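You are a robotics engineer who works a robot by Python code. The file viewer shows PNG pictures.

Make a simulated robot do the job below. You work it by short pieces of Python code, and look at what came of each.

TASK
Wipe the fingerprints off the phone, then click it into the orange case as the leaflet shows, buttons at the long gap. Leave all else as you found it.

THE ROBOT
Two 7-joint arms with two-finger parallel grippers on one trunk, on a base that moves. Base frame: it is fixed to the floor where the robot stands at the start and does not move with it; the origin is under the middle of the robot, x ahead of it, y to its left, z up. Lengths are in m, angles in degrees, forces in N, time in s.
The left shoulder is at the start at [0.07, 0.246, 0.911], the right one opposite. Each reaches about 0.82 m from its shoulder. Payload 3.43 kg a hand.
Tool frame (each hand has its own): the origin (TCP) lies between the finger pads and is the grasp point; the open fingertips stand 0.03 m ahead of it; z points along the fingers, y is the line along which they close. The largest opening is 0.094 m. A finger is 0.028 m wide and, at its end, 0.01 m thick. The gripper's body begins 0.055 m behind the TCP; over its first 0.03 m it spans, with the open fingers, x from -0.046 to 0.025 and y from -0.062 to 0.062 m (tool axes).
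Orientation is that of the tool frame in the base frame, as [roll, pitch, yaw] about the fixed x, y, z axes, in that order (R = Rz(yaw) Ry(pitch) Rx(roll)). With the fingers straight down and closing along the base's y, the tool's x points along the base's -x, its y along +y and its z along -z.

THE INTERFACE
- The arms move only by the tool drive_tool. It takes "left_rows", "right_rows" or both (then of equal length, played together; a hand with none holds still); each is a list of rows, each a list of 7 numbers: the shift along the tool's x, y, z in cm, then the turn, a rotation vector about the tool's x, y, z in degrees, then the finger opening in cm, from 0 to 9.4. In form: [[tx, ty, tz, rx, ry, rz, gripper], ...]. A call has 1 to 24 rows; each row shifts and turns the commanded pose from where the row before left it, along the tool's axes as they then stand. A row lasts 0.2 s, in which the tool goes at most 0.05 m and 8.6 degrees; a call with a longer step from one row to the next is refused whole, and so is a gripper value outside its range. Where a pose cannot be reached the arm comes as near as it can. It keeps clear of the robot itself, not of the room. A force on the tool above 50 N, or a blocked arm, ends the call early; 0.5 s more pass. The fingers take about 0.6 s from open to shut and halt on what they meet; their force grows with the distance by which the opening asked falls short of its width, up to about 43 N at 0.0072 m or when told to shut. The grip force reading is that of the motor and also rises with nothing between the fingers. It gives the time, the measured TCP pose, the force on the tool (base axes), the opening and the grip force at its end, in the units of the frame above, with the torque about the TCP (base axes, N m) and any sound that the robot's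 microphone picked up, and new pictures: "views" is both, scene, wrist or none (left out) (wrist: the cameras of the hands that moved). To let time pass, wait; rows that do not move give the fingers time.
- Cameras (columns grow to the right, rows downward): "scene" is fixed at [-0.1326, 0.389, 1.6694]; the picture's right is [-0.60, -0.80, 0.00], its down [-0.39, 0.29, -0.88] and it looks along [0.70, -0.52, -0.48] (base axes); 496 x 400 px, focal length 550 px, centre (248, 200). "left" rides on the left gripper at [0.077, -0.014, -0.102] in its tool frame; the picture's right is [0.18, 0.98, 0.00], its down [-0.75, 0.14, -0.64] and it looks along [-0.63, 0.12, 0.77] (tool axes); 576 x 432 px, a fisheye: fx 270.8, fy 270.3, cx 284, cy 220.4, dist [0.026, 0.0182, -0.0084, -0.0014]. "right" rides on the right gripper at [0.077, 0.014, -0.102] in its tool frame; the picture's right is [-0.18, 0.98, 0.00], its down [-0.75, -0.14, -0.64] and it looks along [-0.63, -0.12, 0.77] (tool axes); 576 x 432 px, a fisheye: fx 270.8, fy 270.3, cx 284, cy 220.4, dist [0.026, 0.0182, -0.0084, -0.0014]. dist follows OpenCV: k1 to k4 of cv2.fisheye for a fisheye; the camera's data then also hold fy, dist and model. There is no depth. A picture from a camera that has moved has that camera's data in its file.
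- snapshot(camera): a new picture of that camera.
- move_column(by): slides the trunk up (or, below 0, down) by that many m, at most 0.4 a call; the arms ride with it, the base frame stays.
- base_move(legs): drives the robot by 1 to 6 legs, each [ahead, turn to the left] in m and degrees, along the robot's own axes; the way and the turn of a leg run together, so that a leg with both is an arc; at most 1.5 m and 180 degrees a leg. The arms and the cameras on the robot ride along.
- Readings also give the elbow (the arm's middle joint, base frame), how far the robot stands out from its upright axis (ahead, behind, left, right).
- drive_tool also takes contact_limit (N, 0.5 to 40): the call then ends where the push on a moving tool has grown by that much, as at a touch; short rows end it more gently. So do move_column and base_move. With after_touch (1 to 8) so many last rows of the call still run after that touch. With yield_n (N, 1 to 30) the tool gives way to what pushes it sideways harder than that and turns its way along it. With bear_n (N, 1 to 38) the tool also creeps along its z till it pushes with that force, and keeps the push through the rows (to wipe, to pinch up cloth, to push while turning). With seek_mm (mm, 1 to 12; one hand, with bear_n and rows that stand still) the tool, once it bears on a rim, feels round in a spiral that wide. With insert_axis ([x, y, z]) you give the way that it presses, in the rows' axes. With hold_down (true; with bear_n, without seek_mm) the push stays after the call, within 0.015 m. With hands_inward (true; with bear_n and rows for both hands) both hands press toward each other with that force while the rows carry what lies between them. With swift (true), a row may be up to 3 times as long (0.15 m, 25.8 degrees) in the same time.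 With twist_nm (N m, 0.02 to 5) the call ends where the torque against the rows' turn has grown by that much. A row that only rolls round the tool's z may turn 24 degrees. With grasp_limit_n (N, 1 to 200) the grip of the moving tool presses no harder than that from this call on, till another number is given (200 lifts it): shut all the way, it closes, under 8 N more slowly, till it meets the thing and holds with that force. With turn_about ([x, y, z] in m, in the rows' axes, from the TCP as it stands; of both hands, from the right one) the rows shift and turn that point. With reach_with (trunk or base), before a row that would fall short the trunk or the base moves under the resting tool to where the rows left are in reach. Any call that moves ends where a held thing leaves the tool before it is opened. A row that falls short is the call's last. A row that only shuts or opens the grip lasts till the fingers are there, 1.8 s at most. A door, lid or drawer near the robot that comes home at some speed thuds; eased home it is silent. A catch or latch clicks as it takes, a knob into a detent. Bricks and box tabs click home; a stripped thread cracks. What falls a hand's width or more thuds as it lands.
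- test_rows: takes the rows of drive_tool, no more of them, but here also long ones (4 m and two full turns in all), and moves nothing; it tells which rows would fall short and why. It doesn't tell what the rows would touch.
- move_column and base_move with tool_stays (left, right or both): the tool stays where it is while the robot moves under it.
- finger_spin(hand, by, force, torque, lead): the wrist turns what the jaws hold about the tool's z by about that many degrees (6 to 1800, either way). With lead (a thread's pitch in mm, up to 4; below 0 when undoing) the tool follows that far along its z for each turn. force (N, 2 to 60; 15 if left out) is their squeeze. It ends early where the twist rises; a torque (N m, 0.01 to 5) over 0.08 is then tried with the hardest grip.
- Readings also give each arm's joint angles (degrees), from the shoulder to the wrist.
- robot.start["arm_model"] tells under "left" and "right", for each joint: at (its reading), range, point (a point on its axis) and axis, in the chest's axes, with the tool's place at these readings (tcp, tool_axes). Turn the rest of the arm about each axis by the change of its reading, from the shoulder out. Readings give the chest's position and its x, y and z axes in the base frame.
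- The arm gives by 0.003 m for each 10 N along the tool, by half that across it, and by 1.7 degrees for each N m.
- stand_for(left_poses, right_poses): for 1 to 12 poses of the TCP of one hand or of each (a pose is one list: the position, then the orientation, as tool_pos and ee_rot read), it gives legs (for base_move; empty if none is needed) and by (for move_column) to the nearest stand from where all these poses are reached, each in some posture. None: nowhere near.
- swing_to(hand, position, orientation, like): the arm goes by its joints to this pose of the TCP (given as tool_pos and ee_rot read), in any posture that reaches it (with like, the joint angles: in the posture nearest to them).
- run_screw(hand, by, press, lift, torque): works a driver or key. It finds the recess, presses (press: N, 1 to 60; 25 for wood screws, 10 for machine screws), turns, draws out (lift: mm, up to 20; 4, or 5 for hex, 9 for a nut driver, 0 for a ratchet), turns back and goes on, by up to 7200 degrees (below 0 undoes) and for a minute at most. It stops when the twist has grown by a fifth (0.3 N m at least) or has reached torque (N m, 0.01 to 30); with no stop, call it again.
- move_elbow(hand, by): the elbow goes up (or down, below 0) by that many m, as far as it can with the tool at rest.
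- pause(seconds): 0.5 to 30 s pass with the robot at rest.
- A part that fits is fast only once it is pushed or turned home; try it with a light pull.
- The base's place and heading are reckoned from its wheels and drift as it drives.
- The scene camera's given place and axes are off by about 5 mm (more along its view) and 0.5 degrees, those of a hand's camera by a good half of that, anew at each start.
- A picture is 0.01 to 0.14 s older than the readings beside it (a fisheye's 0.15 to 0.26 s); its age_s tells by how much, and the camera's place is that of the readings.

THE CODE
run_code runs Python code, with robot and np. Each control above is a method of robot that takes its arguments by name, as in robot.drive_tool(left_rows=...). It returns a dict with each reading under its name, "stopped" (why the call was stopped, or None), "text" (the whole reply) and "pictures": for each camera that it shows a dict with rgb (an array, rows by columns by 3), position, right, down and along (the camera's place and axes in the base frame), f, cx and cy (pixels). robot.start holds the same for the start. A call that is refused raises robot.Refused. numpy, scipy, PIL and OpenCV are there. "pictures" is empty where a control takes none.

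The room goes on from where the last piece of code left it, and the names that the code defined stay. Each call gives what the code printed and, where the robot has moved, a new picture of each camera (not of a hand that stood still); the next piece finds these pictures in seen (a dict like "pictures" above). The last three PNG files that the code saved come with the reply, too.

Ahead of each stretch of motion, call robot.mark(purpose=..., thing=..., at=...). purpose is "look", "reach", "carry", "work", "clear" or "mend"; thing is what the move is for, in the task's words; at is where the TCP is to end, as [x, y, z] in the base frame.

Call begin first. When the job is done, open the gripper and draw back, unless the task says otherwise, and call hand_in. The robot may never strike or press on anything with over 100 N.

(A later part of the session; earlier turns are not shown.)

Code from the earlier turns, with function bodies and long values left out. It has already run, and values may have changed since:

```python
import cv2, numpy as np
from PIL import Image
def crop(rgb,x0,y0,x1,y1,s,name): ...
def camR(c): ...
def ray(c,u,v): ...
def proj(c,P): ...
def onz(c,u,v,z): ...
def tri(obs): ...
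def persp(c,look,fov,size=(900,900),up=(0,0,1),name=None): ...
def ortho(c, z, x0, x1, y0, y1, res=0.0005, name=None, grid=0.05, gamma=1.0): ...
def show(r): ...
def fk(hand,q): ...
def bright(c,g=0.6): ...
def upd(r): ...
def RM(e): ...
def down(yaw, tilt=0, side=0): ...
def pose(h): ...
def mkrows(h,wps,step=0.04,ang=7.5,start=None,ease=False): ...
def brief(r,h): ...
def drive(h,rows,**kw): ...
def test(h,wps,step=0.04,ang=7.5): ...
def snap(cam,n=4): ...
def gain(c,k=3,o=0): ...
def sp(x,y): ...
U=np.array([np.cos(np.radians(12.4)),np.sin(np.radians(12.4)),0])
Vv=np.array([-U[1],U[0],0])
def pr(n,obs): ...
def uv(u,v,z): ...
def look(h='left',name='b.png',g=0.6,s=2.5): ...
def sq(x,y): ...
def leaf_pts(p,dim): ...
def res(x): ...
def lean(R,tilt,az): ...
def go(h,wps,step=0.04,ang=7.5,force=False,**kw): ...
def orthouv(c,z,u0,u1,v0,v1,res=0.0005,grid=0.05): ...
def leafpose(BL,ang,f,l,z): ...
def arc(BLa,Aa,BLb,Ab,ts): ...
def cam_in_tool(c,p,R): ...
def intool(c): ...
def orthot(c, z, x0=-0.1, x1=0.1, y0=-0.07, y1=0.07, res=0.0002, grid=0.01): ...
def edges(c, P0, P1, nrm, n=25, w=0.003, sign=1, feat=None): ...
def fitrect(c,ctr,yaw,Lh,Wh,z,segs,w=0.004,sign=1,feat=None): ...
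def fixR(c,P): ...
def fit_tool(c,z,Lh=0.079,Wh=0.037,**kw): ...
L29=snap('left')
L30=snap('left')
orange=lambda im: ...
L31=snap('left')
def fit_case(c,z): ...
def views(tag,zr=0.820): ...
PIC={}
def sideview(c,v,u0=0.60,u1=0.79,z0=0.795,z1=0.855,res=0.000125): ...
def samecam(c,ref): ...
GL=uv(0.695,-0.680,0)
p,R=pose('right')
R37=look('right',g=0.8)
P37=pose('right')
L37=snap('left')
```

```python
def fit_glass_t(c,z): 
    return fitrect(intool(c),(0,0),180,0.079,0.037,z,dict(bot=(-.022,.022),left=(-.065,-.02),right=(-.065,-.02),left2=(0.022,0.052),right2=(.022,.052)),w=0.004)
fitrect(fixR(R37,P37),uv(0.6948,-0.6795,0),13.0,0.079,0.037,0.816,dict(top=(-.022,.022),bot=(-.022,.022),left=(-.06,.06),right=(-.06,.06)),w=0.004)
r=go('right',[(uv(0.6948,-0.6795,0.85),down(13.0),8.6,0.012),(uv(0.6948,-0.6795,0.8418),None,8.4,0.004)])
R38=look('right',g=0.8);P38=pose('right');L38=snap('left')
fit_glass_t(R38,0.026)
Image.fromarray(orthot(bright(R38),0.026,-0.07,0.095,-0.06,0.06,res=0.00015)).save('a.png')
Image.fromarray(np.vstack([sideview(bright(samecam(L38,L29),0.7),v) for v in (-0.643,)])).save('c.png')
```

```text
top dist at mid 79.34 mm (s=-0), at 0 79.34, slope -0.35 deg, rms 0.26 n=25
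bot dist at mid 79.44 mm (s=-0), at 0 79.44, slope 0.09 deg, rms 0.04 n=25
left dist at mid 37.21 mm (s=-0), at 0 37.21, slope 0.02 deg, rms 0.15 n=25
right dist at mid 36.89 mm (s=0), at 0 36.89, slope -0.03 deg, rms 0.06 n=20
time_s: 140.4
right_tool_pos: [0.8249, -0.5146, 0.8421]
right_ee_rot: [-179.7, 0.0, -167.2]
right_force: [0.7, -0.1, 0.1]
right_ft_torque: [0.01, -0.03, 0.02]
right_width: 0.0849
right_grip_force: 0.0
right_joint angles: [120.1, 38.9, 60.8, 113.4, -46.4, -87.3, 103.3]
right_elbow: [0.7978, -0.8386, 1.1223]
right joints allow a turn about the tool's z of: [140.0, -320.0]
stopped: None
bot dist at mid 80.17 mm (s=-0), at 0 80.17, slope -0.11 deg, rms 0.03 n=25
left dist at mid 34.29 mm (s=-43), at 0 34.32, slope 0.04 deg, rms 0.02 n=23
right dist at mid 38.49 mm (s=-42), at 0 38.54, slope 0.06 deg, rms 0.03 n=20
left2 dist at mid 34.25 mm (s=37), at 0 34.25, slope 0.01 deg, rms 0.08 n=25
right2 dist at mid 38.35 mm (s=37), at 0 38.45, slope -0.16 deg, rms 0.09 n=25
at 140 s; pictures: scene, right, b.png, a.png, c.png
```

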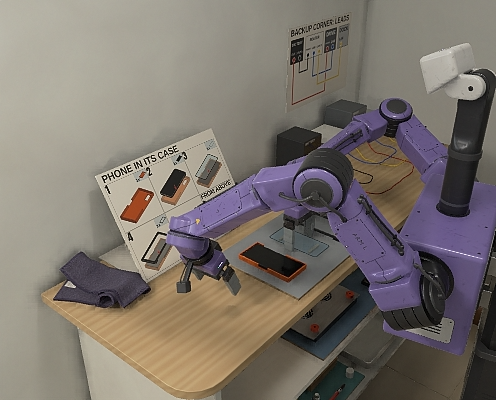

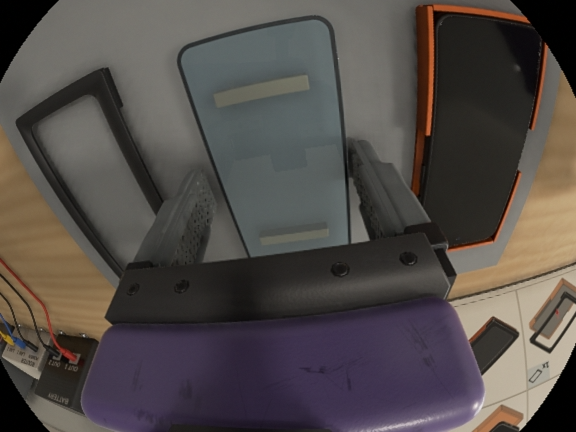

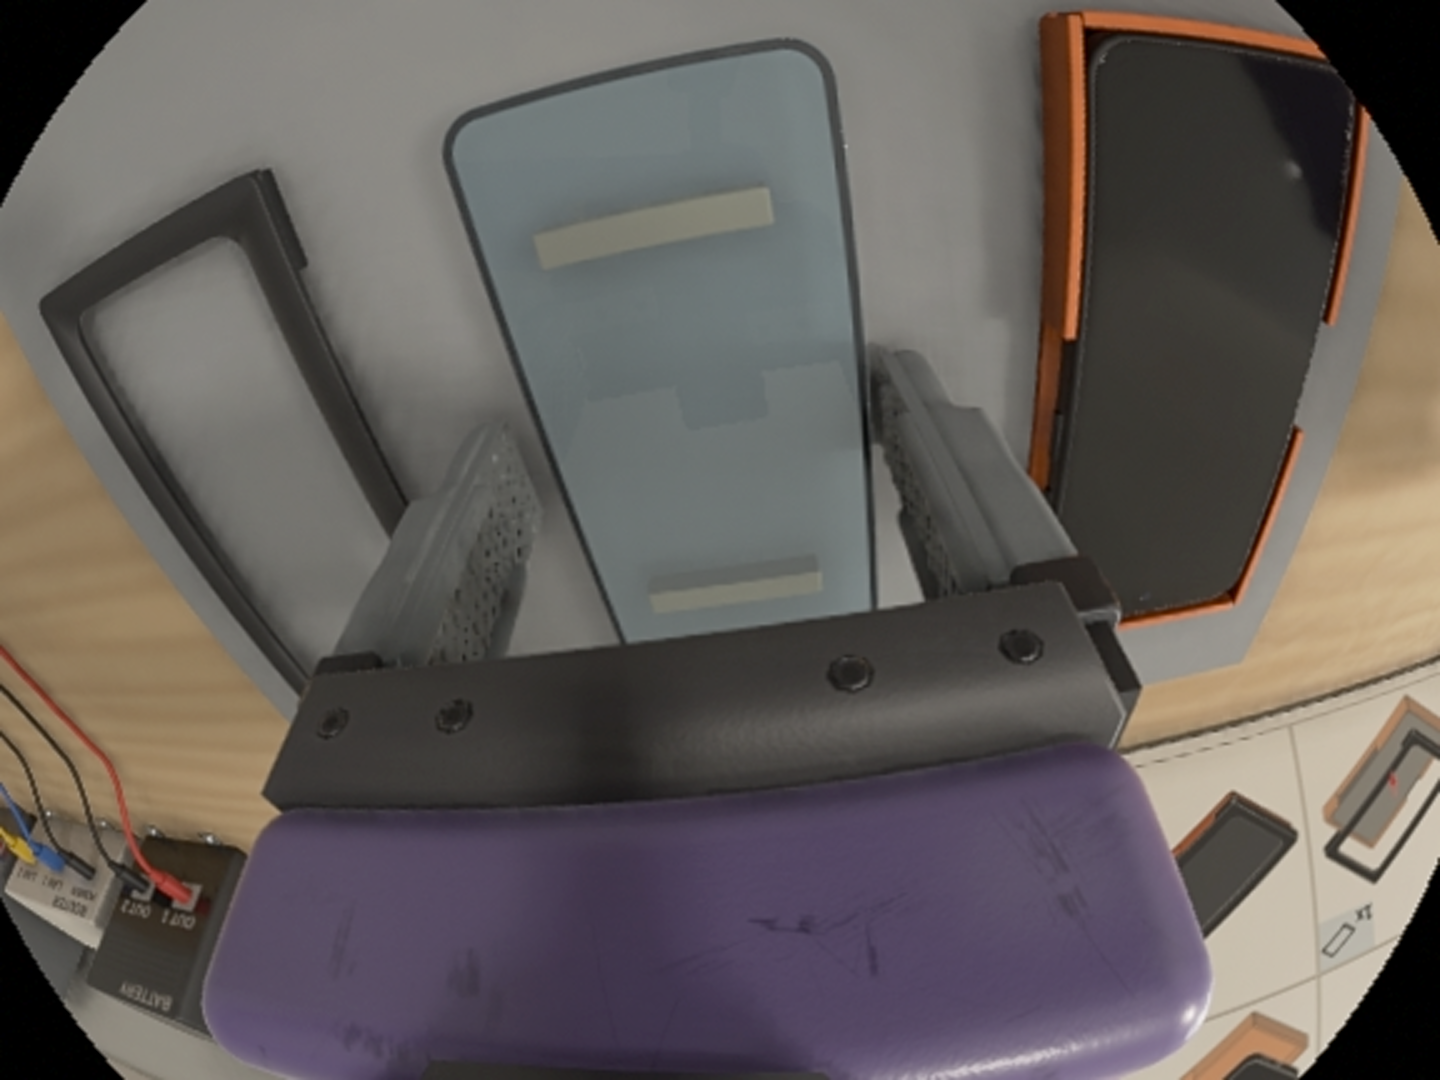

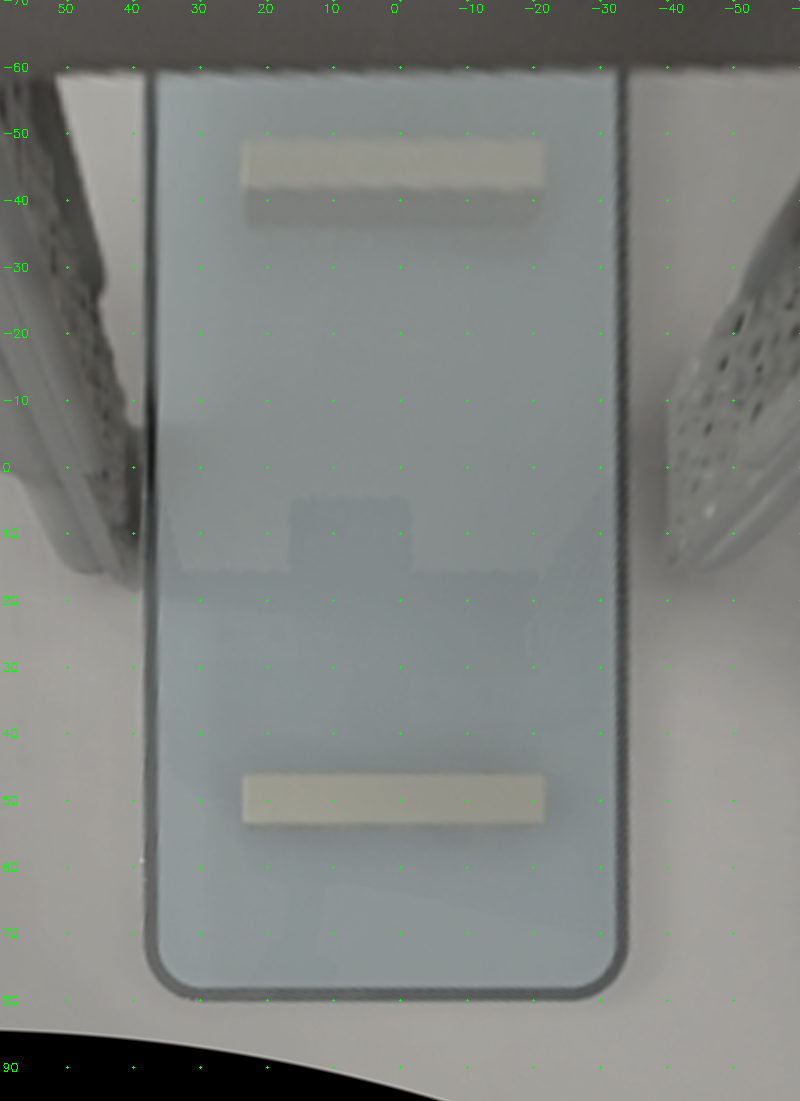

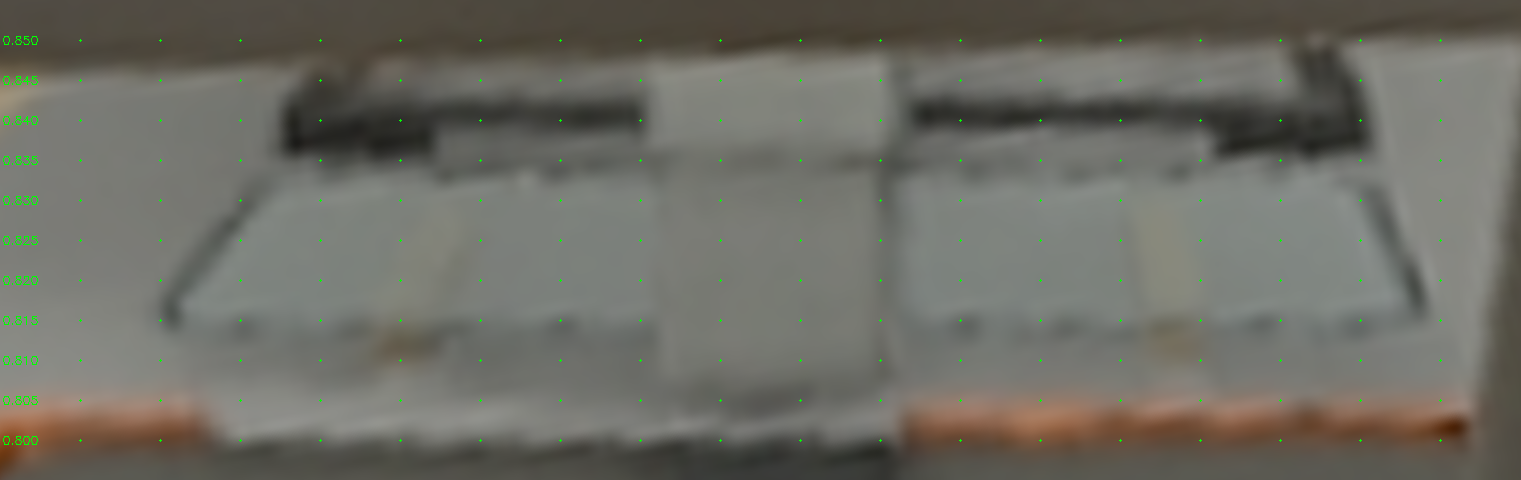

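```python
r=drive('right',[[0.03,0.1,0.11,0,0,0,8.4],[0.03,0.1,0.11,0,0,0,8.1],[0,0,0,0,0,0,7.7],[0,0,0,0,0,0,7.7]])
R39=snap('right');fit_glass_t(R39,0.026)
r=drive('right',[[0,0,0,0,0,0,7.15]]*3,grasp_limit_n=12)
R39=look('right',g=0.8);P39=pose('right');L39=snap('left')
fit_glass_t(R39,0.026)
Image.fromarray(orthot(bright(R39),0.026,-0.07,0.095,-0.06,0.06,res=0.00015)).save('a.png')
```

```text
time_s: 141.6
right_tool_pos: [0.8244, -0.5124, 0.839]
right_ee_rot: [-179.7, 0.0, -167.2]
right_force: [-0.2, -0.5, 0.7]
right_mean force: [0.01, 0.09, 0.31]
right_ft_torque: [0.01, -0.02, 0.0]
right_width: 0.0769
right_grip_force: 0.1
right_joint angles: [119.8, 38.3, 60.7, 113.2, -46.7, -86.9, 103.4]
right_elbow: [0.7986, -0.835, 1.1216]
right joints allow a turn about the tool's z of: [140.0, -320.0]
stopped: None
bot dist at mid 79.92 mm (s=-0), at 0 79.92, slope -0.12 deg, rms 0.02 n=24
left dist at mid 37.90 mm (s=-43), at 0 37.82, slope -0.11 deg, rms 0.04 n=25
right dist at mid 37.19 mm (s=-42), at 0 37.15, slope -0.06 deg, rms 0.06 n=25
left2 dist at mid 37.90 mm (s=37), at 0 37.82, slope 0.13 deg, rms 0.08 n=24
right2 dist at mid 37.14 mm (s=37), at 0 37.09, slope 0.08 deg, rms 0.09 n=25
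time_s: 142.6
right_tool_pos: [0.8235, -0.5125, 0.8384]
right_ee_rot: [-179.7, 0.0, -167.2]
right_force: [-0.1, -0.1, 0.7]
right_mean force: [0.13, 0.1, 0.29]
right_ft_torque: [-0.02, -0.01, 0.01]
right_width: 0.0756
right_grip_force: 7.3
right_joint angles: [119.9, 38.5, 60.7, 113.4, -46.7, -86.9, 103.4]
right_elbow: [0.8004, -0.8345, 1.1185]
right joints allow a turn about the tool's z of: [140.0, -320.0]
stopped: None
bot dist at mid 79.80 mm (s=-0), at 0 79.80, slope -0.05 deg, rms 0.03 n=25
left dist at mid 37.95 mm (s=-43), at 0 37.89, slope -0.09 deg, rms 0.04 n=25
right dist at mid 37.23 mm (s=-42), at 0 37.18, slope -0.07 deg, rms 0.05 n=23
left2 dist at mid 37.99 mm (s=37), at 0 37.87, slope 0.18 deg, rms 0.07 n=23
right2 dist at mid 37.14 mm (s=37), at 0 37.10, slope 0.06 deg, rms 0.10 n=25
at 143 s; pictures: scene, right, b.png, a.png
```

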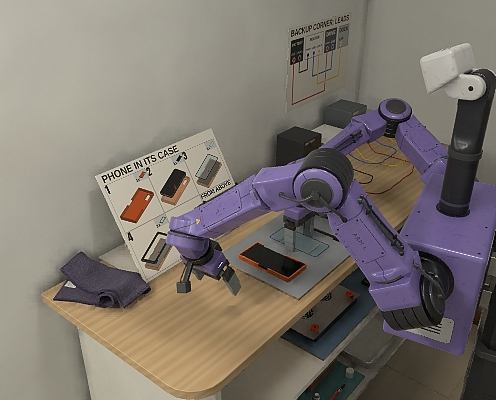

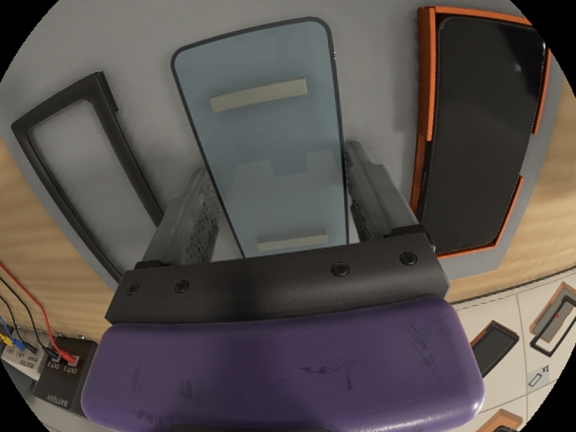

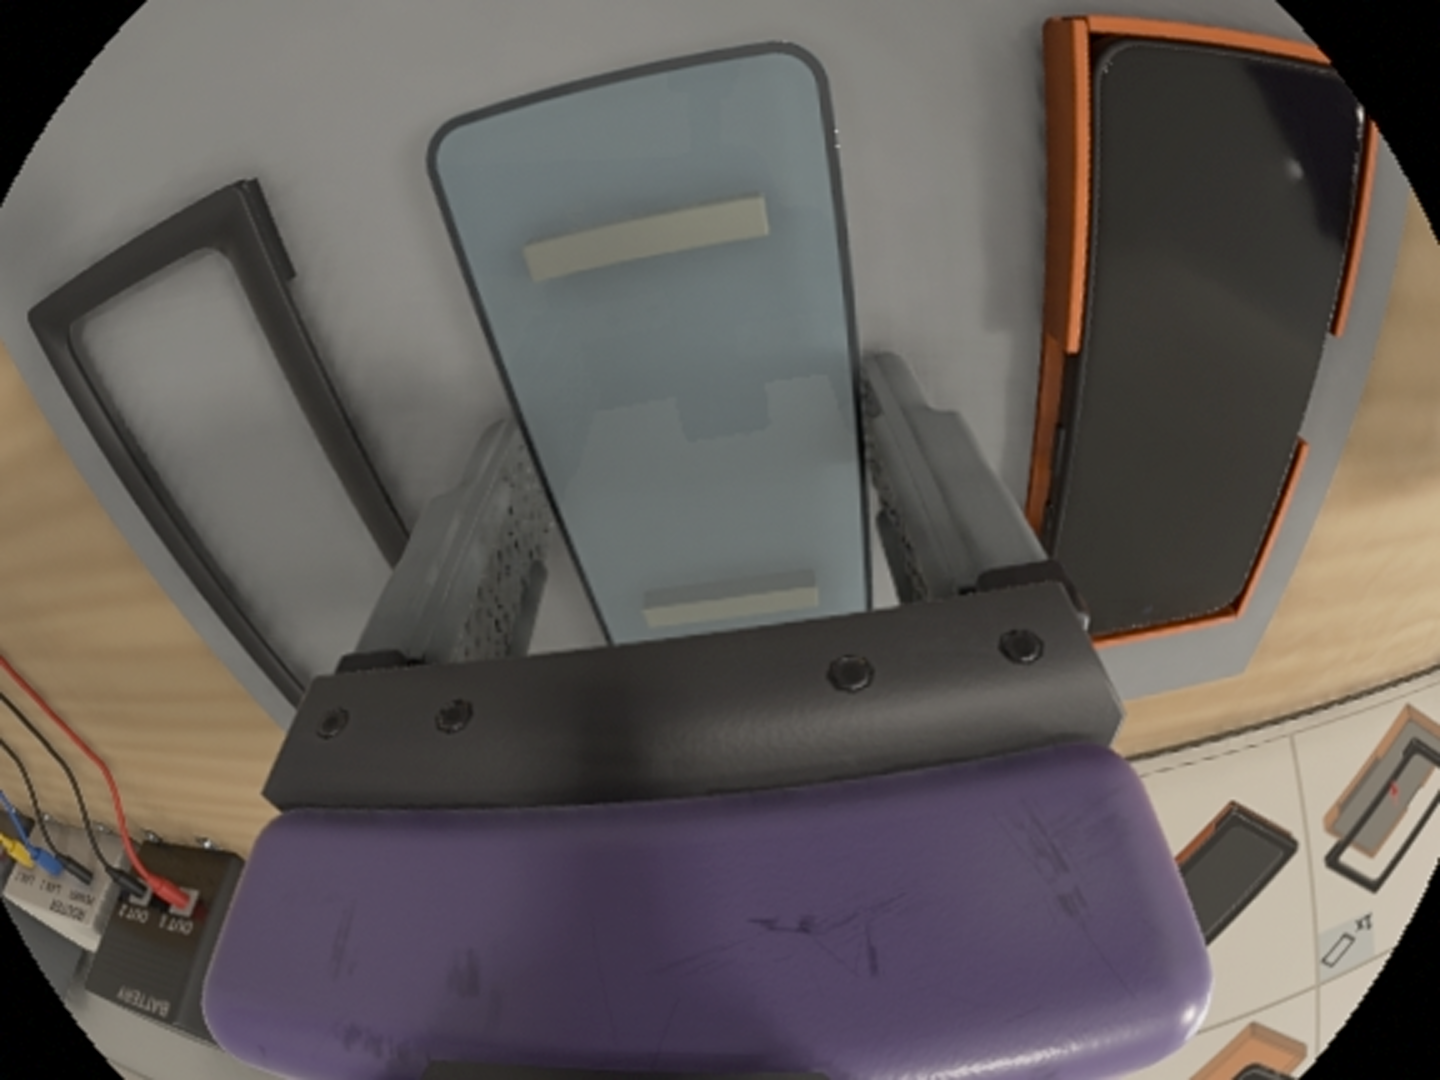

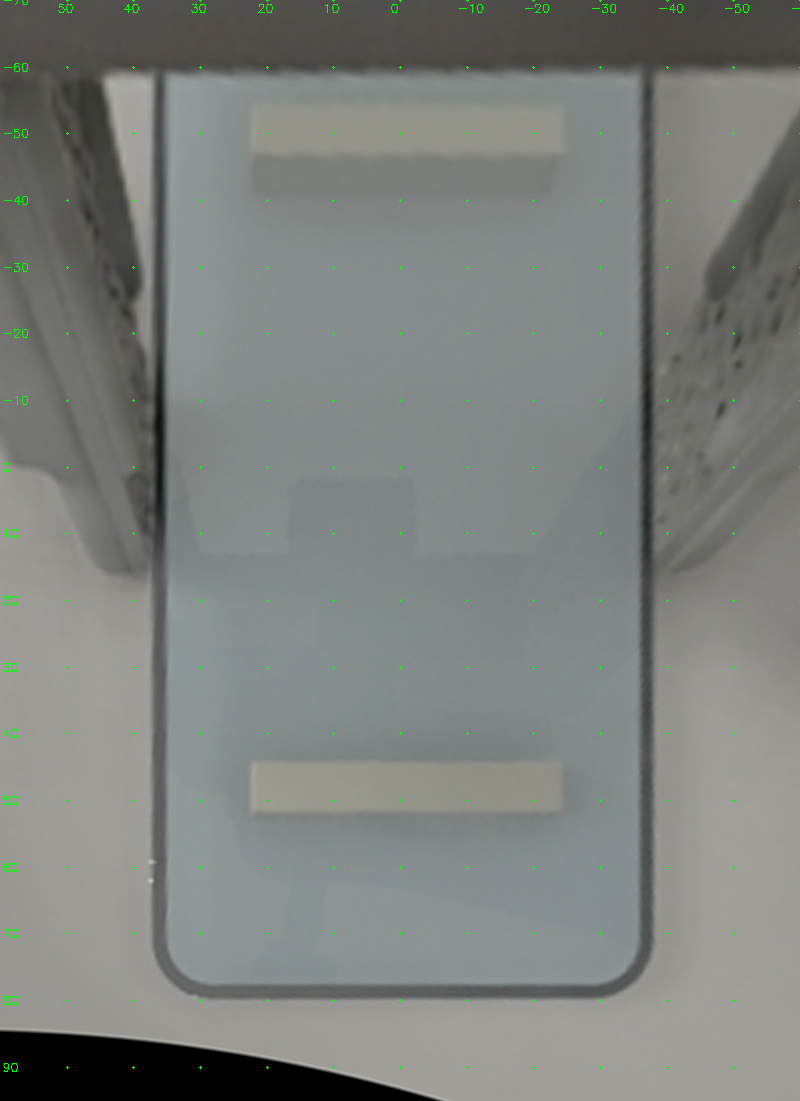

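```python
T=uv(0.6955,-0.5545,0.8545)
robot.mark(purpose="carry",thing="glass",at=[float(T[0]),float(T[1]),0.846])
p,R=pose('right')
r=go('right',[(p+[0,0,0.014],None,None,0.007),(uv(0.695,-0.655,0.866),None),(uv(0.6955,-0.575,0.866),down(12.65)),(uv(0.6955,-0.558,0.860),None,None,0.01),(T,None,None,0.004)],step=0.025)
views(40,0.8215);fit_glass_t(PIC[40][0],0.026);
Image.fromarray(np.vstack([sideview(bright(samecam(PIC[40][2],L29),0.7),v) for v in (-0.513,)])).save('c.png')
```

```text
time_s: 145.5
right_tool_pos: [0.7986, -0.3922, 0.855]
right_ee_rot: [179.7, 0.1, -167.2]
right_force: [-0.2, 0.0, -0.9]
right_ft_torque: [0.0, 0.0, 0.0]
right_width: 0.0756
right_grip_force: 7.3
right_joint angles: [116.4, 15.6, 66.0, 94.1, -39.4, -87.1, 106.7]
right_elbow: [0.7982, -0.7154, 1.1285]
right joints allow a turn about the tool's z of: [110.0, -320.0]
stopped: None
uv 0.6958 -0.5545
bot dist at mid 83.33 mm (s=-0), at 0 83.33, slope 0.07 deg, rms 0.02 n=22
left dist at mid 39.01 mm (s=-50), at 0 39.16, slope 0.17 deg, rms 0.03 n=23
right dist at mid 40.92 mm (s=-50), at 0 40.82, slope -0.12 deg, rms 0.02 n=21
right2 dist at mid 40.79 mm (s=52), at 0 40.17, slope 0.68 deg, rms 0.02 n=25
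bot dist at mid 80.35 mm (s=-0), at 0 80.35, slope 0.08 deg, rms 0.04 n=23
left dist at mid 37.99 mm (s=-43), at 0 37.96, slope -0.04 deg, rms 0.05 n=25
right dist at mid 37.14 mm (s=-42), at 0 36.97, slope -0.23 deg, rms 0.07 n=24
left2 dist at mid 38.02 mm (s=37), at 0 37.85, slope 0.27 deg, rms 0.09 n=23
right2 dist at mid 37.08 mm (s=37), at 0 37.00, slope 0.13 deg, rms 0.10 n=25
at 145 s; pictures: scene, right, b.png, a.png, c.png
```

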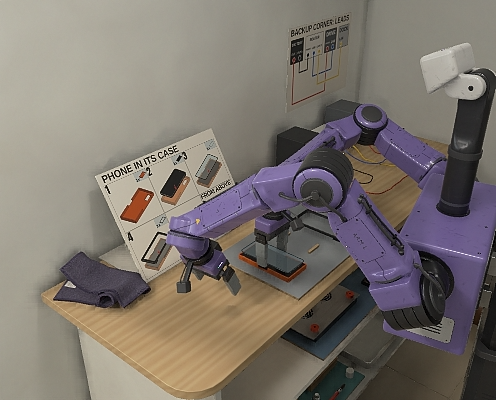

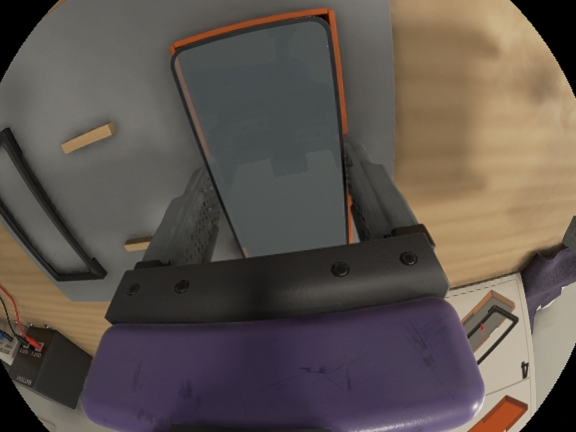

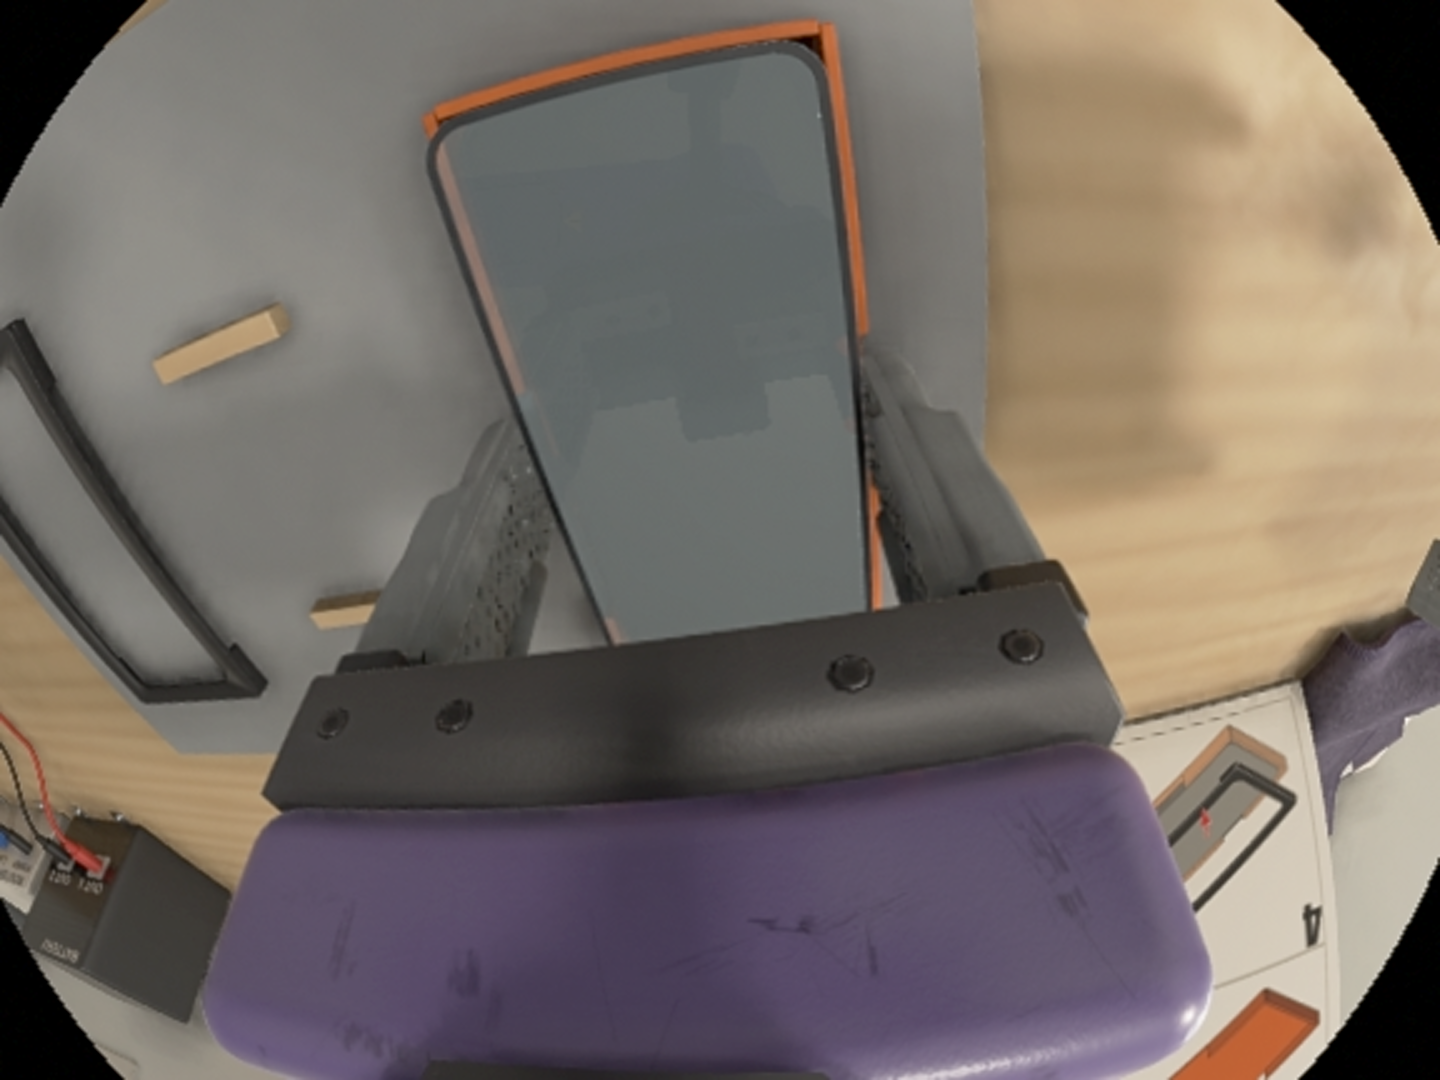

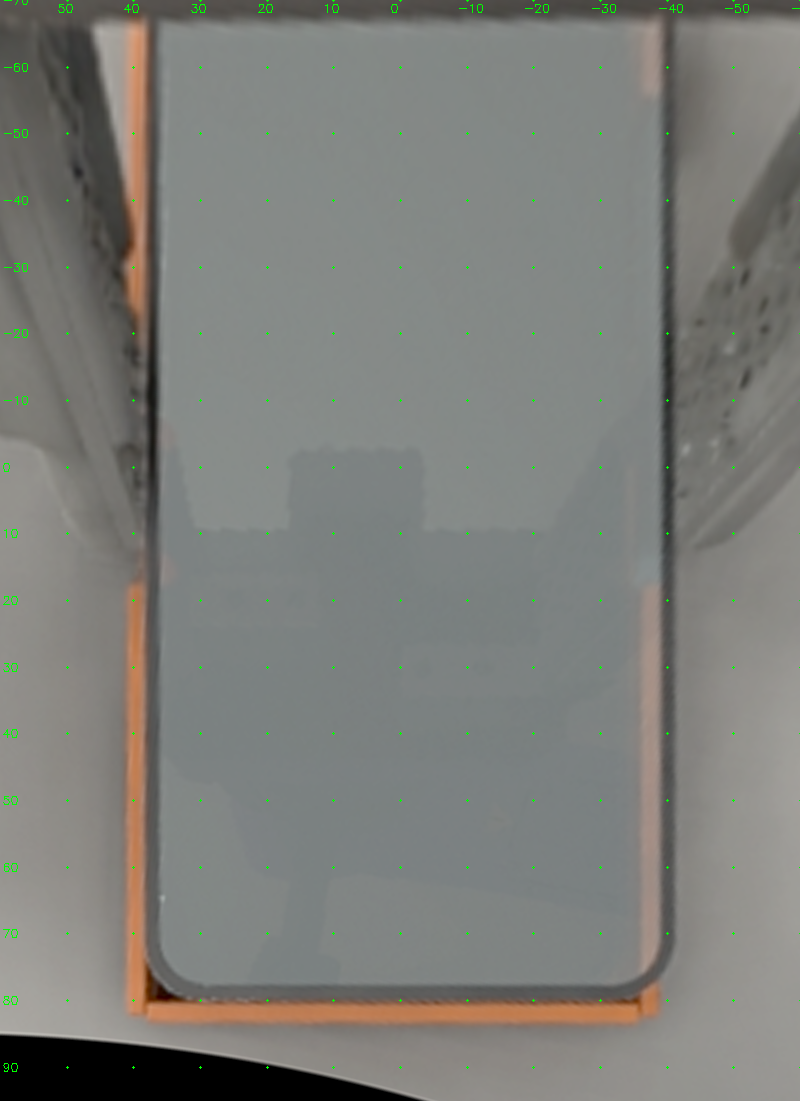

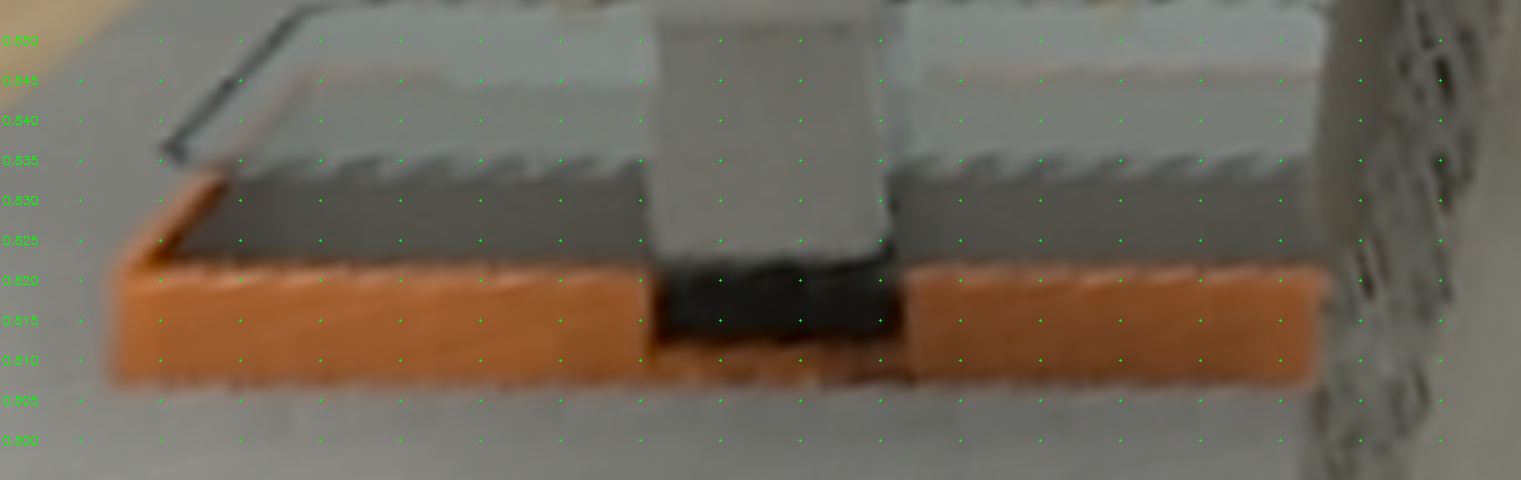

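```python
r=drive('right',[[0,0.035,0.16,0,0,0,7.15]]*3)
views(41,0.819);fit_glass_t(PIC[41][0],0.024);
Image.fromarray(np.vstack([sideview(bright(samecam(PIC[41][2],L29),0.7),v) for v in (-0.513,)])).save('c.png')
```

```text
time_s: 146.4
right_tool_pos: [0.797, -0.3919, 0.8506]
right_ee_rot: [179.7, 0.1, -167.2]
right_force: [0.1, 0.7, -0.5]
right_ft_torque: [0.02, -0.01, -0.01]
right_width: 0.0756
right_grip_force: 7.4
right_joint angles: [116.2, 15.5, 65.8, 94.3, -39.8, -86.5, 106.7]
right_elbow: [0.7982, -0.7154, 1.1285]
right joints allow a turn about the tool's z of: [110.0, -320.0]
stopped: None
uv 0.6943 -0.5539
bot dist at mid 82.66 mm (s=-0), at 0 82.66, slope 0.12 deg, rms 0.04 n=25
left dist at mid 41.44 mm (s=-50), at 0 41.68, slope 0.27 deg, rms 0.03 n=22
right dist at mid 40.25 mm (s=-50), at 0 40.17, slope -0.09 deg, rms 0.03 n=25
right2 dist at mid 40.11 mm (s=52), at 0 40.83, slope -0.80 deg, rms 0.02 n=25
bot dist at mid 79.70 mm (s=-0), at 0 79.70, slope 0.01 deg, rms 0.04 n=24
left dist at mid 37.03 mm (s=-43), at 0 36.89, slope -0.18 deg, rms 0.06 n=24
right dist at mid 36.79 mm (s=-42), at 0 36.61, slope -0.23 deg, rms 0.07 n=24
left2 dist at mid 37.22 mm (s=37), at 0 37.09, slope 0.20 deg, rms 0.11 n=23
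right2 dist at mid 36.77 mm (s=37), at 0 36.68, slope 0.15 deg, rms 0.10 n=25
at 146 s; pictures: scene, right, b.png, a.png, c.png
```

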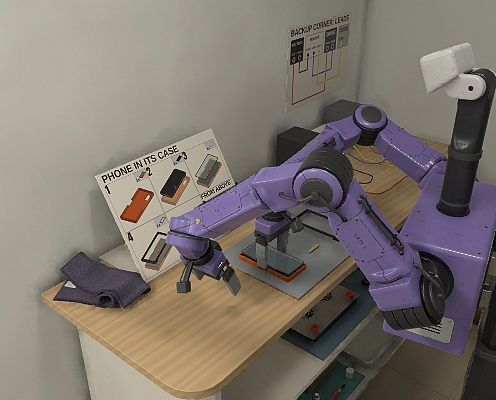

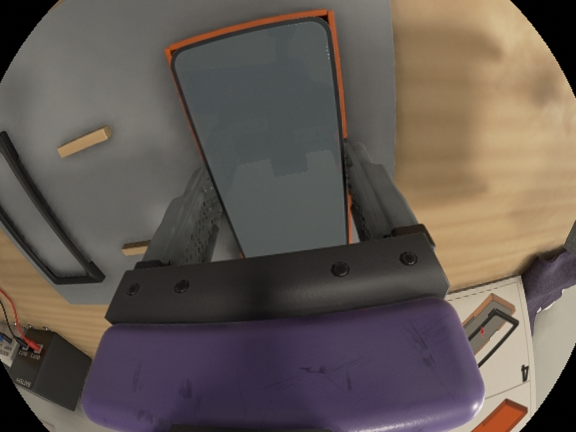

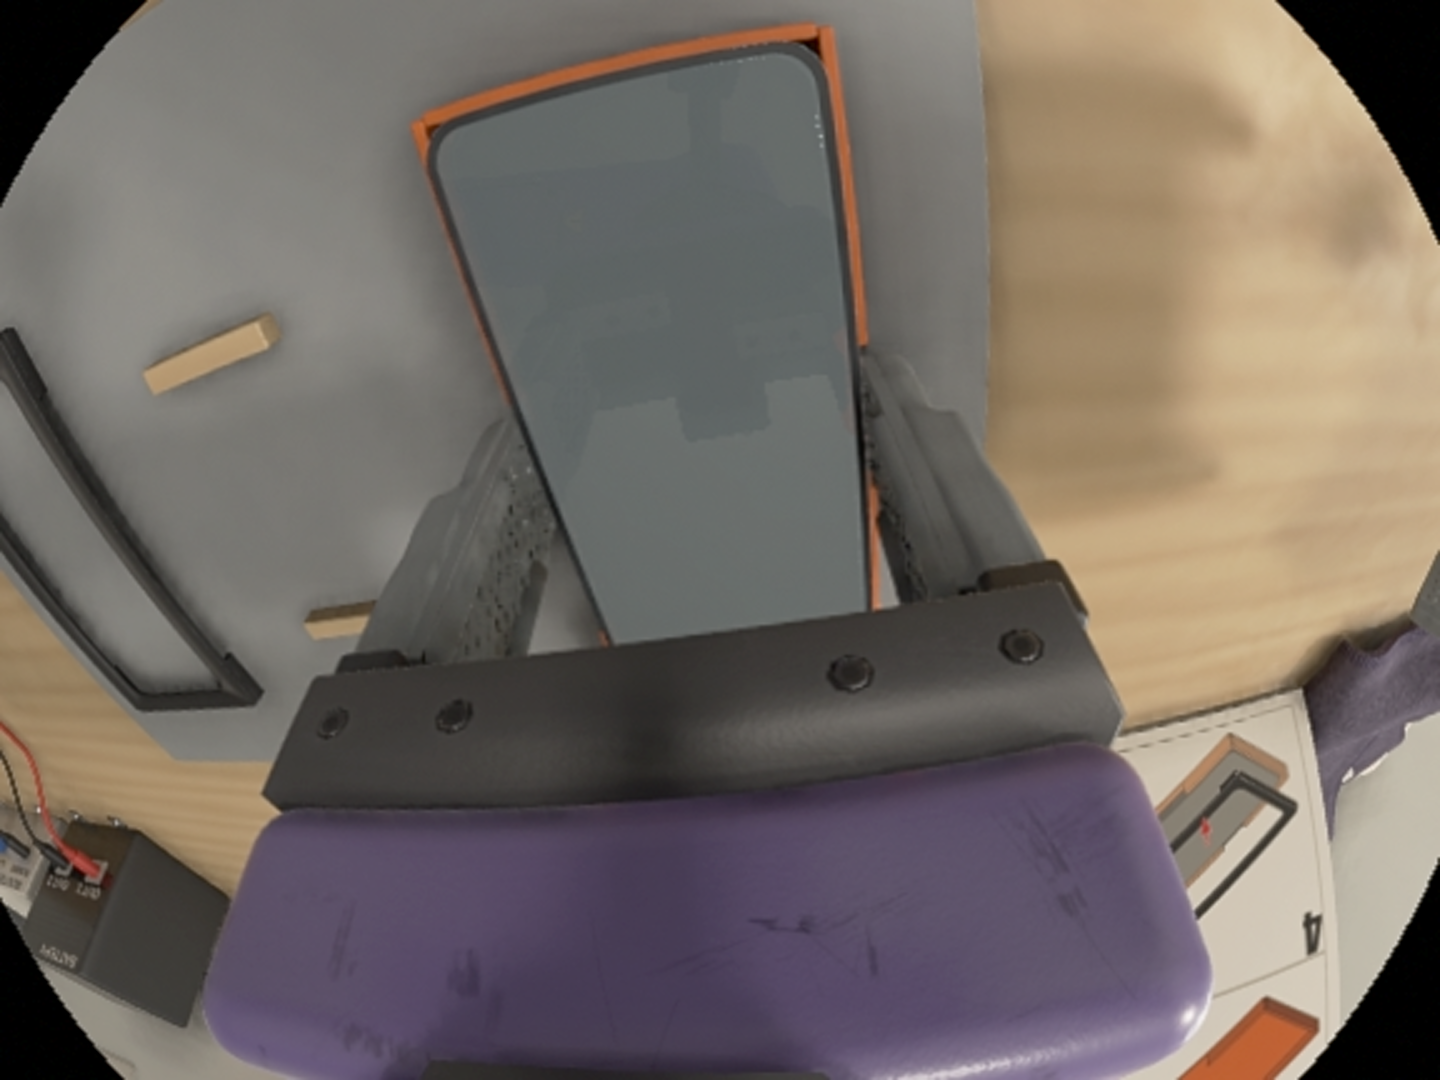

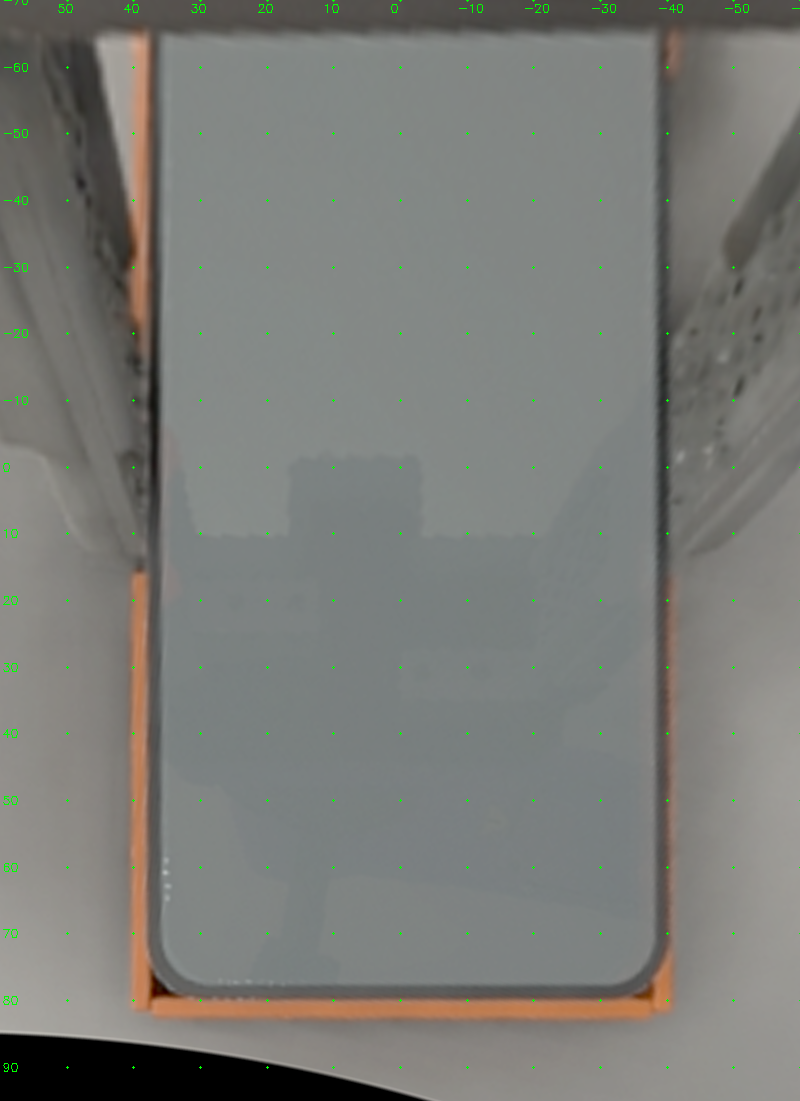

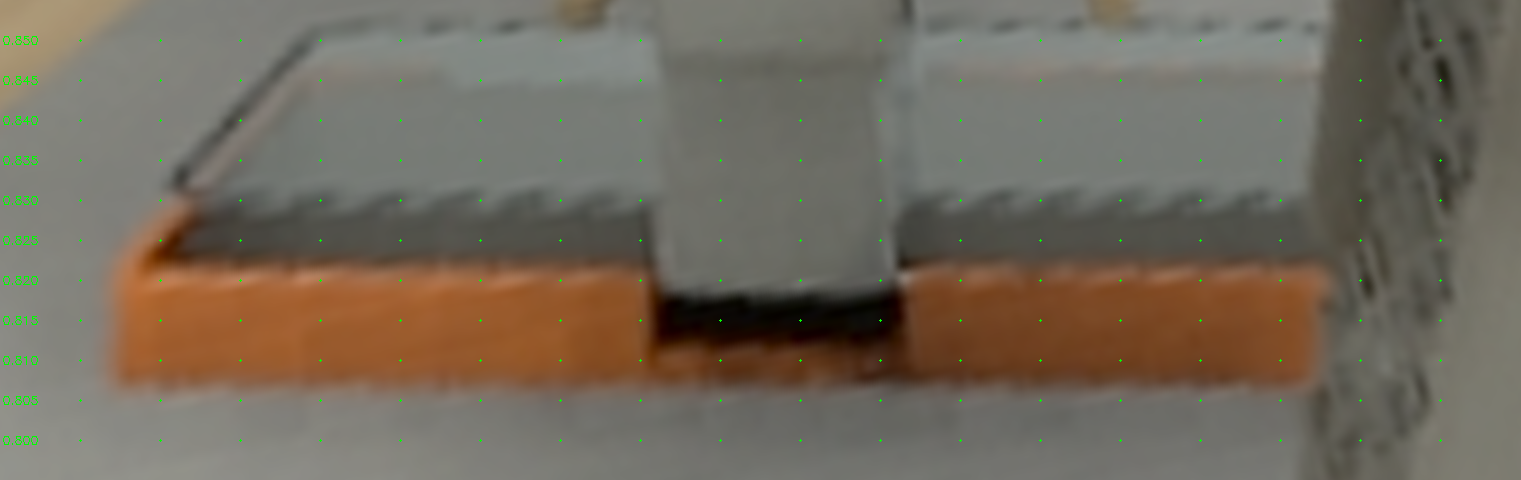

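```python
rows=[[-0.03,-0.025,0.04,0,0,0.06,7.15]]*2+[[0,0,0.1,0,0,0,7.15]]*11
r=drive('right',rows,contact_limit=3)
views(42,0.819);fit_glass_t(PIC[42][0],0.024);
Image.fromarray(np.vstack([sideview(bright(samecam(PIC[42][2],L29),0.7),v) for v in (-0.513,)])).save('c.png')
```

```text
time_s: 148.2
right_tool_pos: [0.7972, -0.3913, 0.8505]
right_ee_rot: [179.8, 0.0, -167.7]
right_force: [-0.1, 0.3, -0.3]
right_ft_torque: [-0.05, -0.02, 0.01]
right_width: 0.0756
right_grip_force: 7.5
right_joint angles: [116.2, 15.3, 65.4, 94.1, -39.8, -86.2, 106.9]
right_elbow: [0.7952, -0.7153, 1.1294]
right joints allow a turn about the tool's z of: [110.0, -320.0]
stopped in row 6 (right hand): the force on the tool changed by as much as was asked; the commanded pose now lies on the row's line, as far along as the tool got
stopped: stopped in row 6 (right hand): the force on the tool changed by as much as was asked; the commanded pose now lies on the row's line, as far along as the tool got
uv 0.6946 -0.5534
bot dist at mid 83.17 mm (s=-0), at 0 83.17, slope -0.44 deg, rms 0.03 n=25
left dist at mid 42.28 mm (s=-50), at 0 42.15, slope -0.14 deg, rms 0.02 n=24
right dist at mid 39.93 mm (s=-50), at 0 40.32, slope 0.45 deg, rms 0.03 n=24
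right2 dist at mid 40.67 mm (s=52), at 0 40.68, slope -0.01 deg, rms 0.03 n=25
bot dist at mid 80.08 mm (s=-0), at 0 80.08, slope -0.80 deg, rms 0.07 n=25
left dist at mid 37.08 mm (s=-43), at 0 37.03, slope -0.06 deg, rms 0.04 n=24
right dist at mid 36.79 mm (s=-42), at 0 36.56, slope -0.30 deg, rms 0.06 n=23
left2 dist at mid 37.22 mm (s=37), at 0 36.98, slope 0.37 deg, rms 0.11 n=23
right2 dist at mid 36.76 mm (s=37), at 0 36.69, slope 0.12 deg, rms 0.09 n=25
at 148 s; pictures: scene, b.png, a.png, c.png
```

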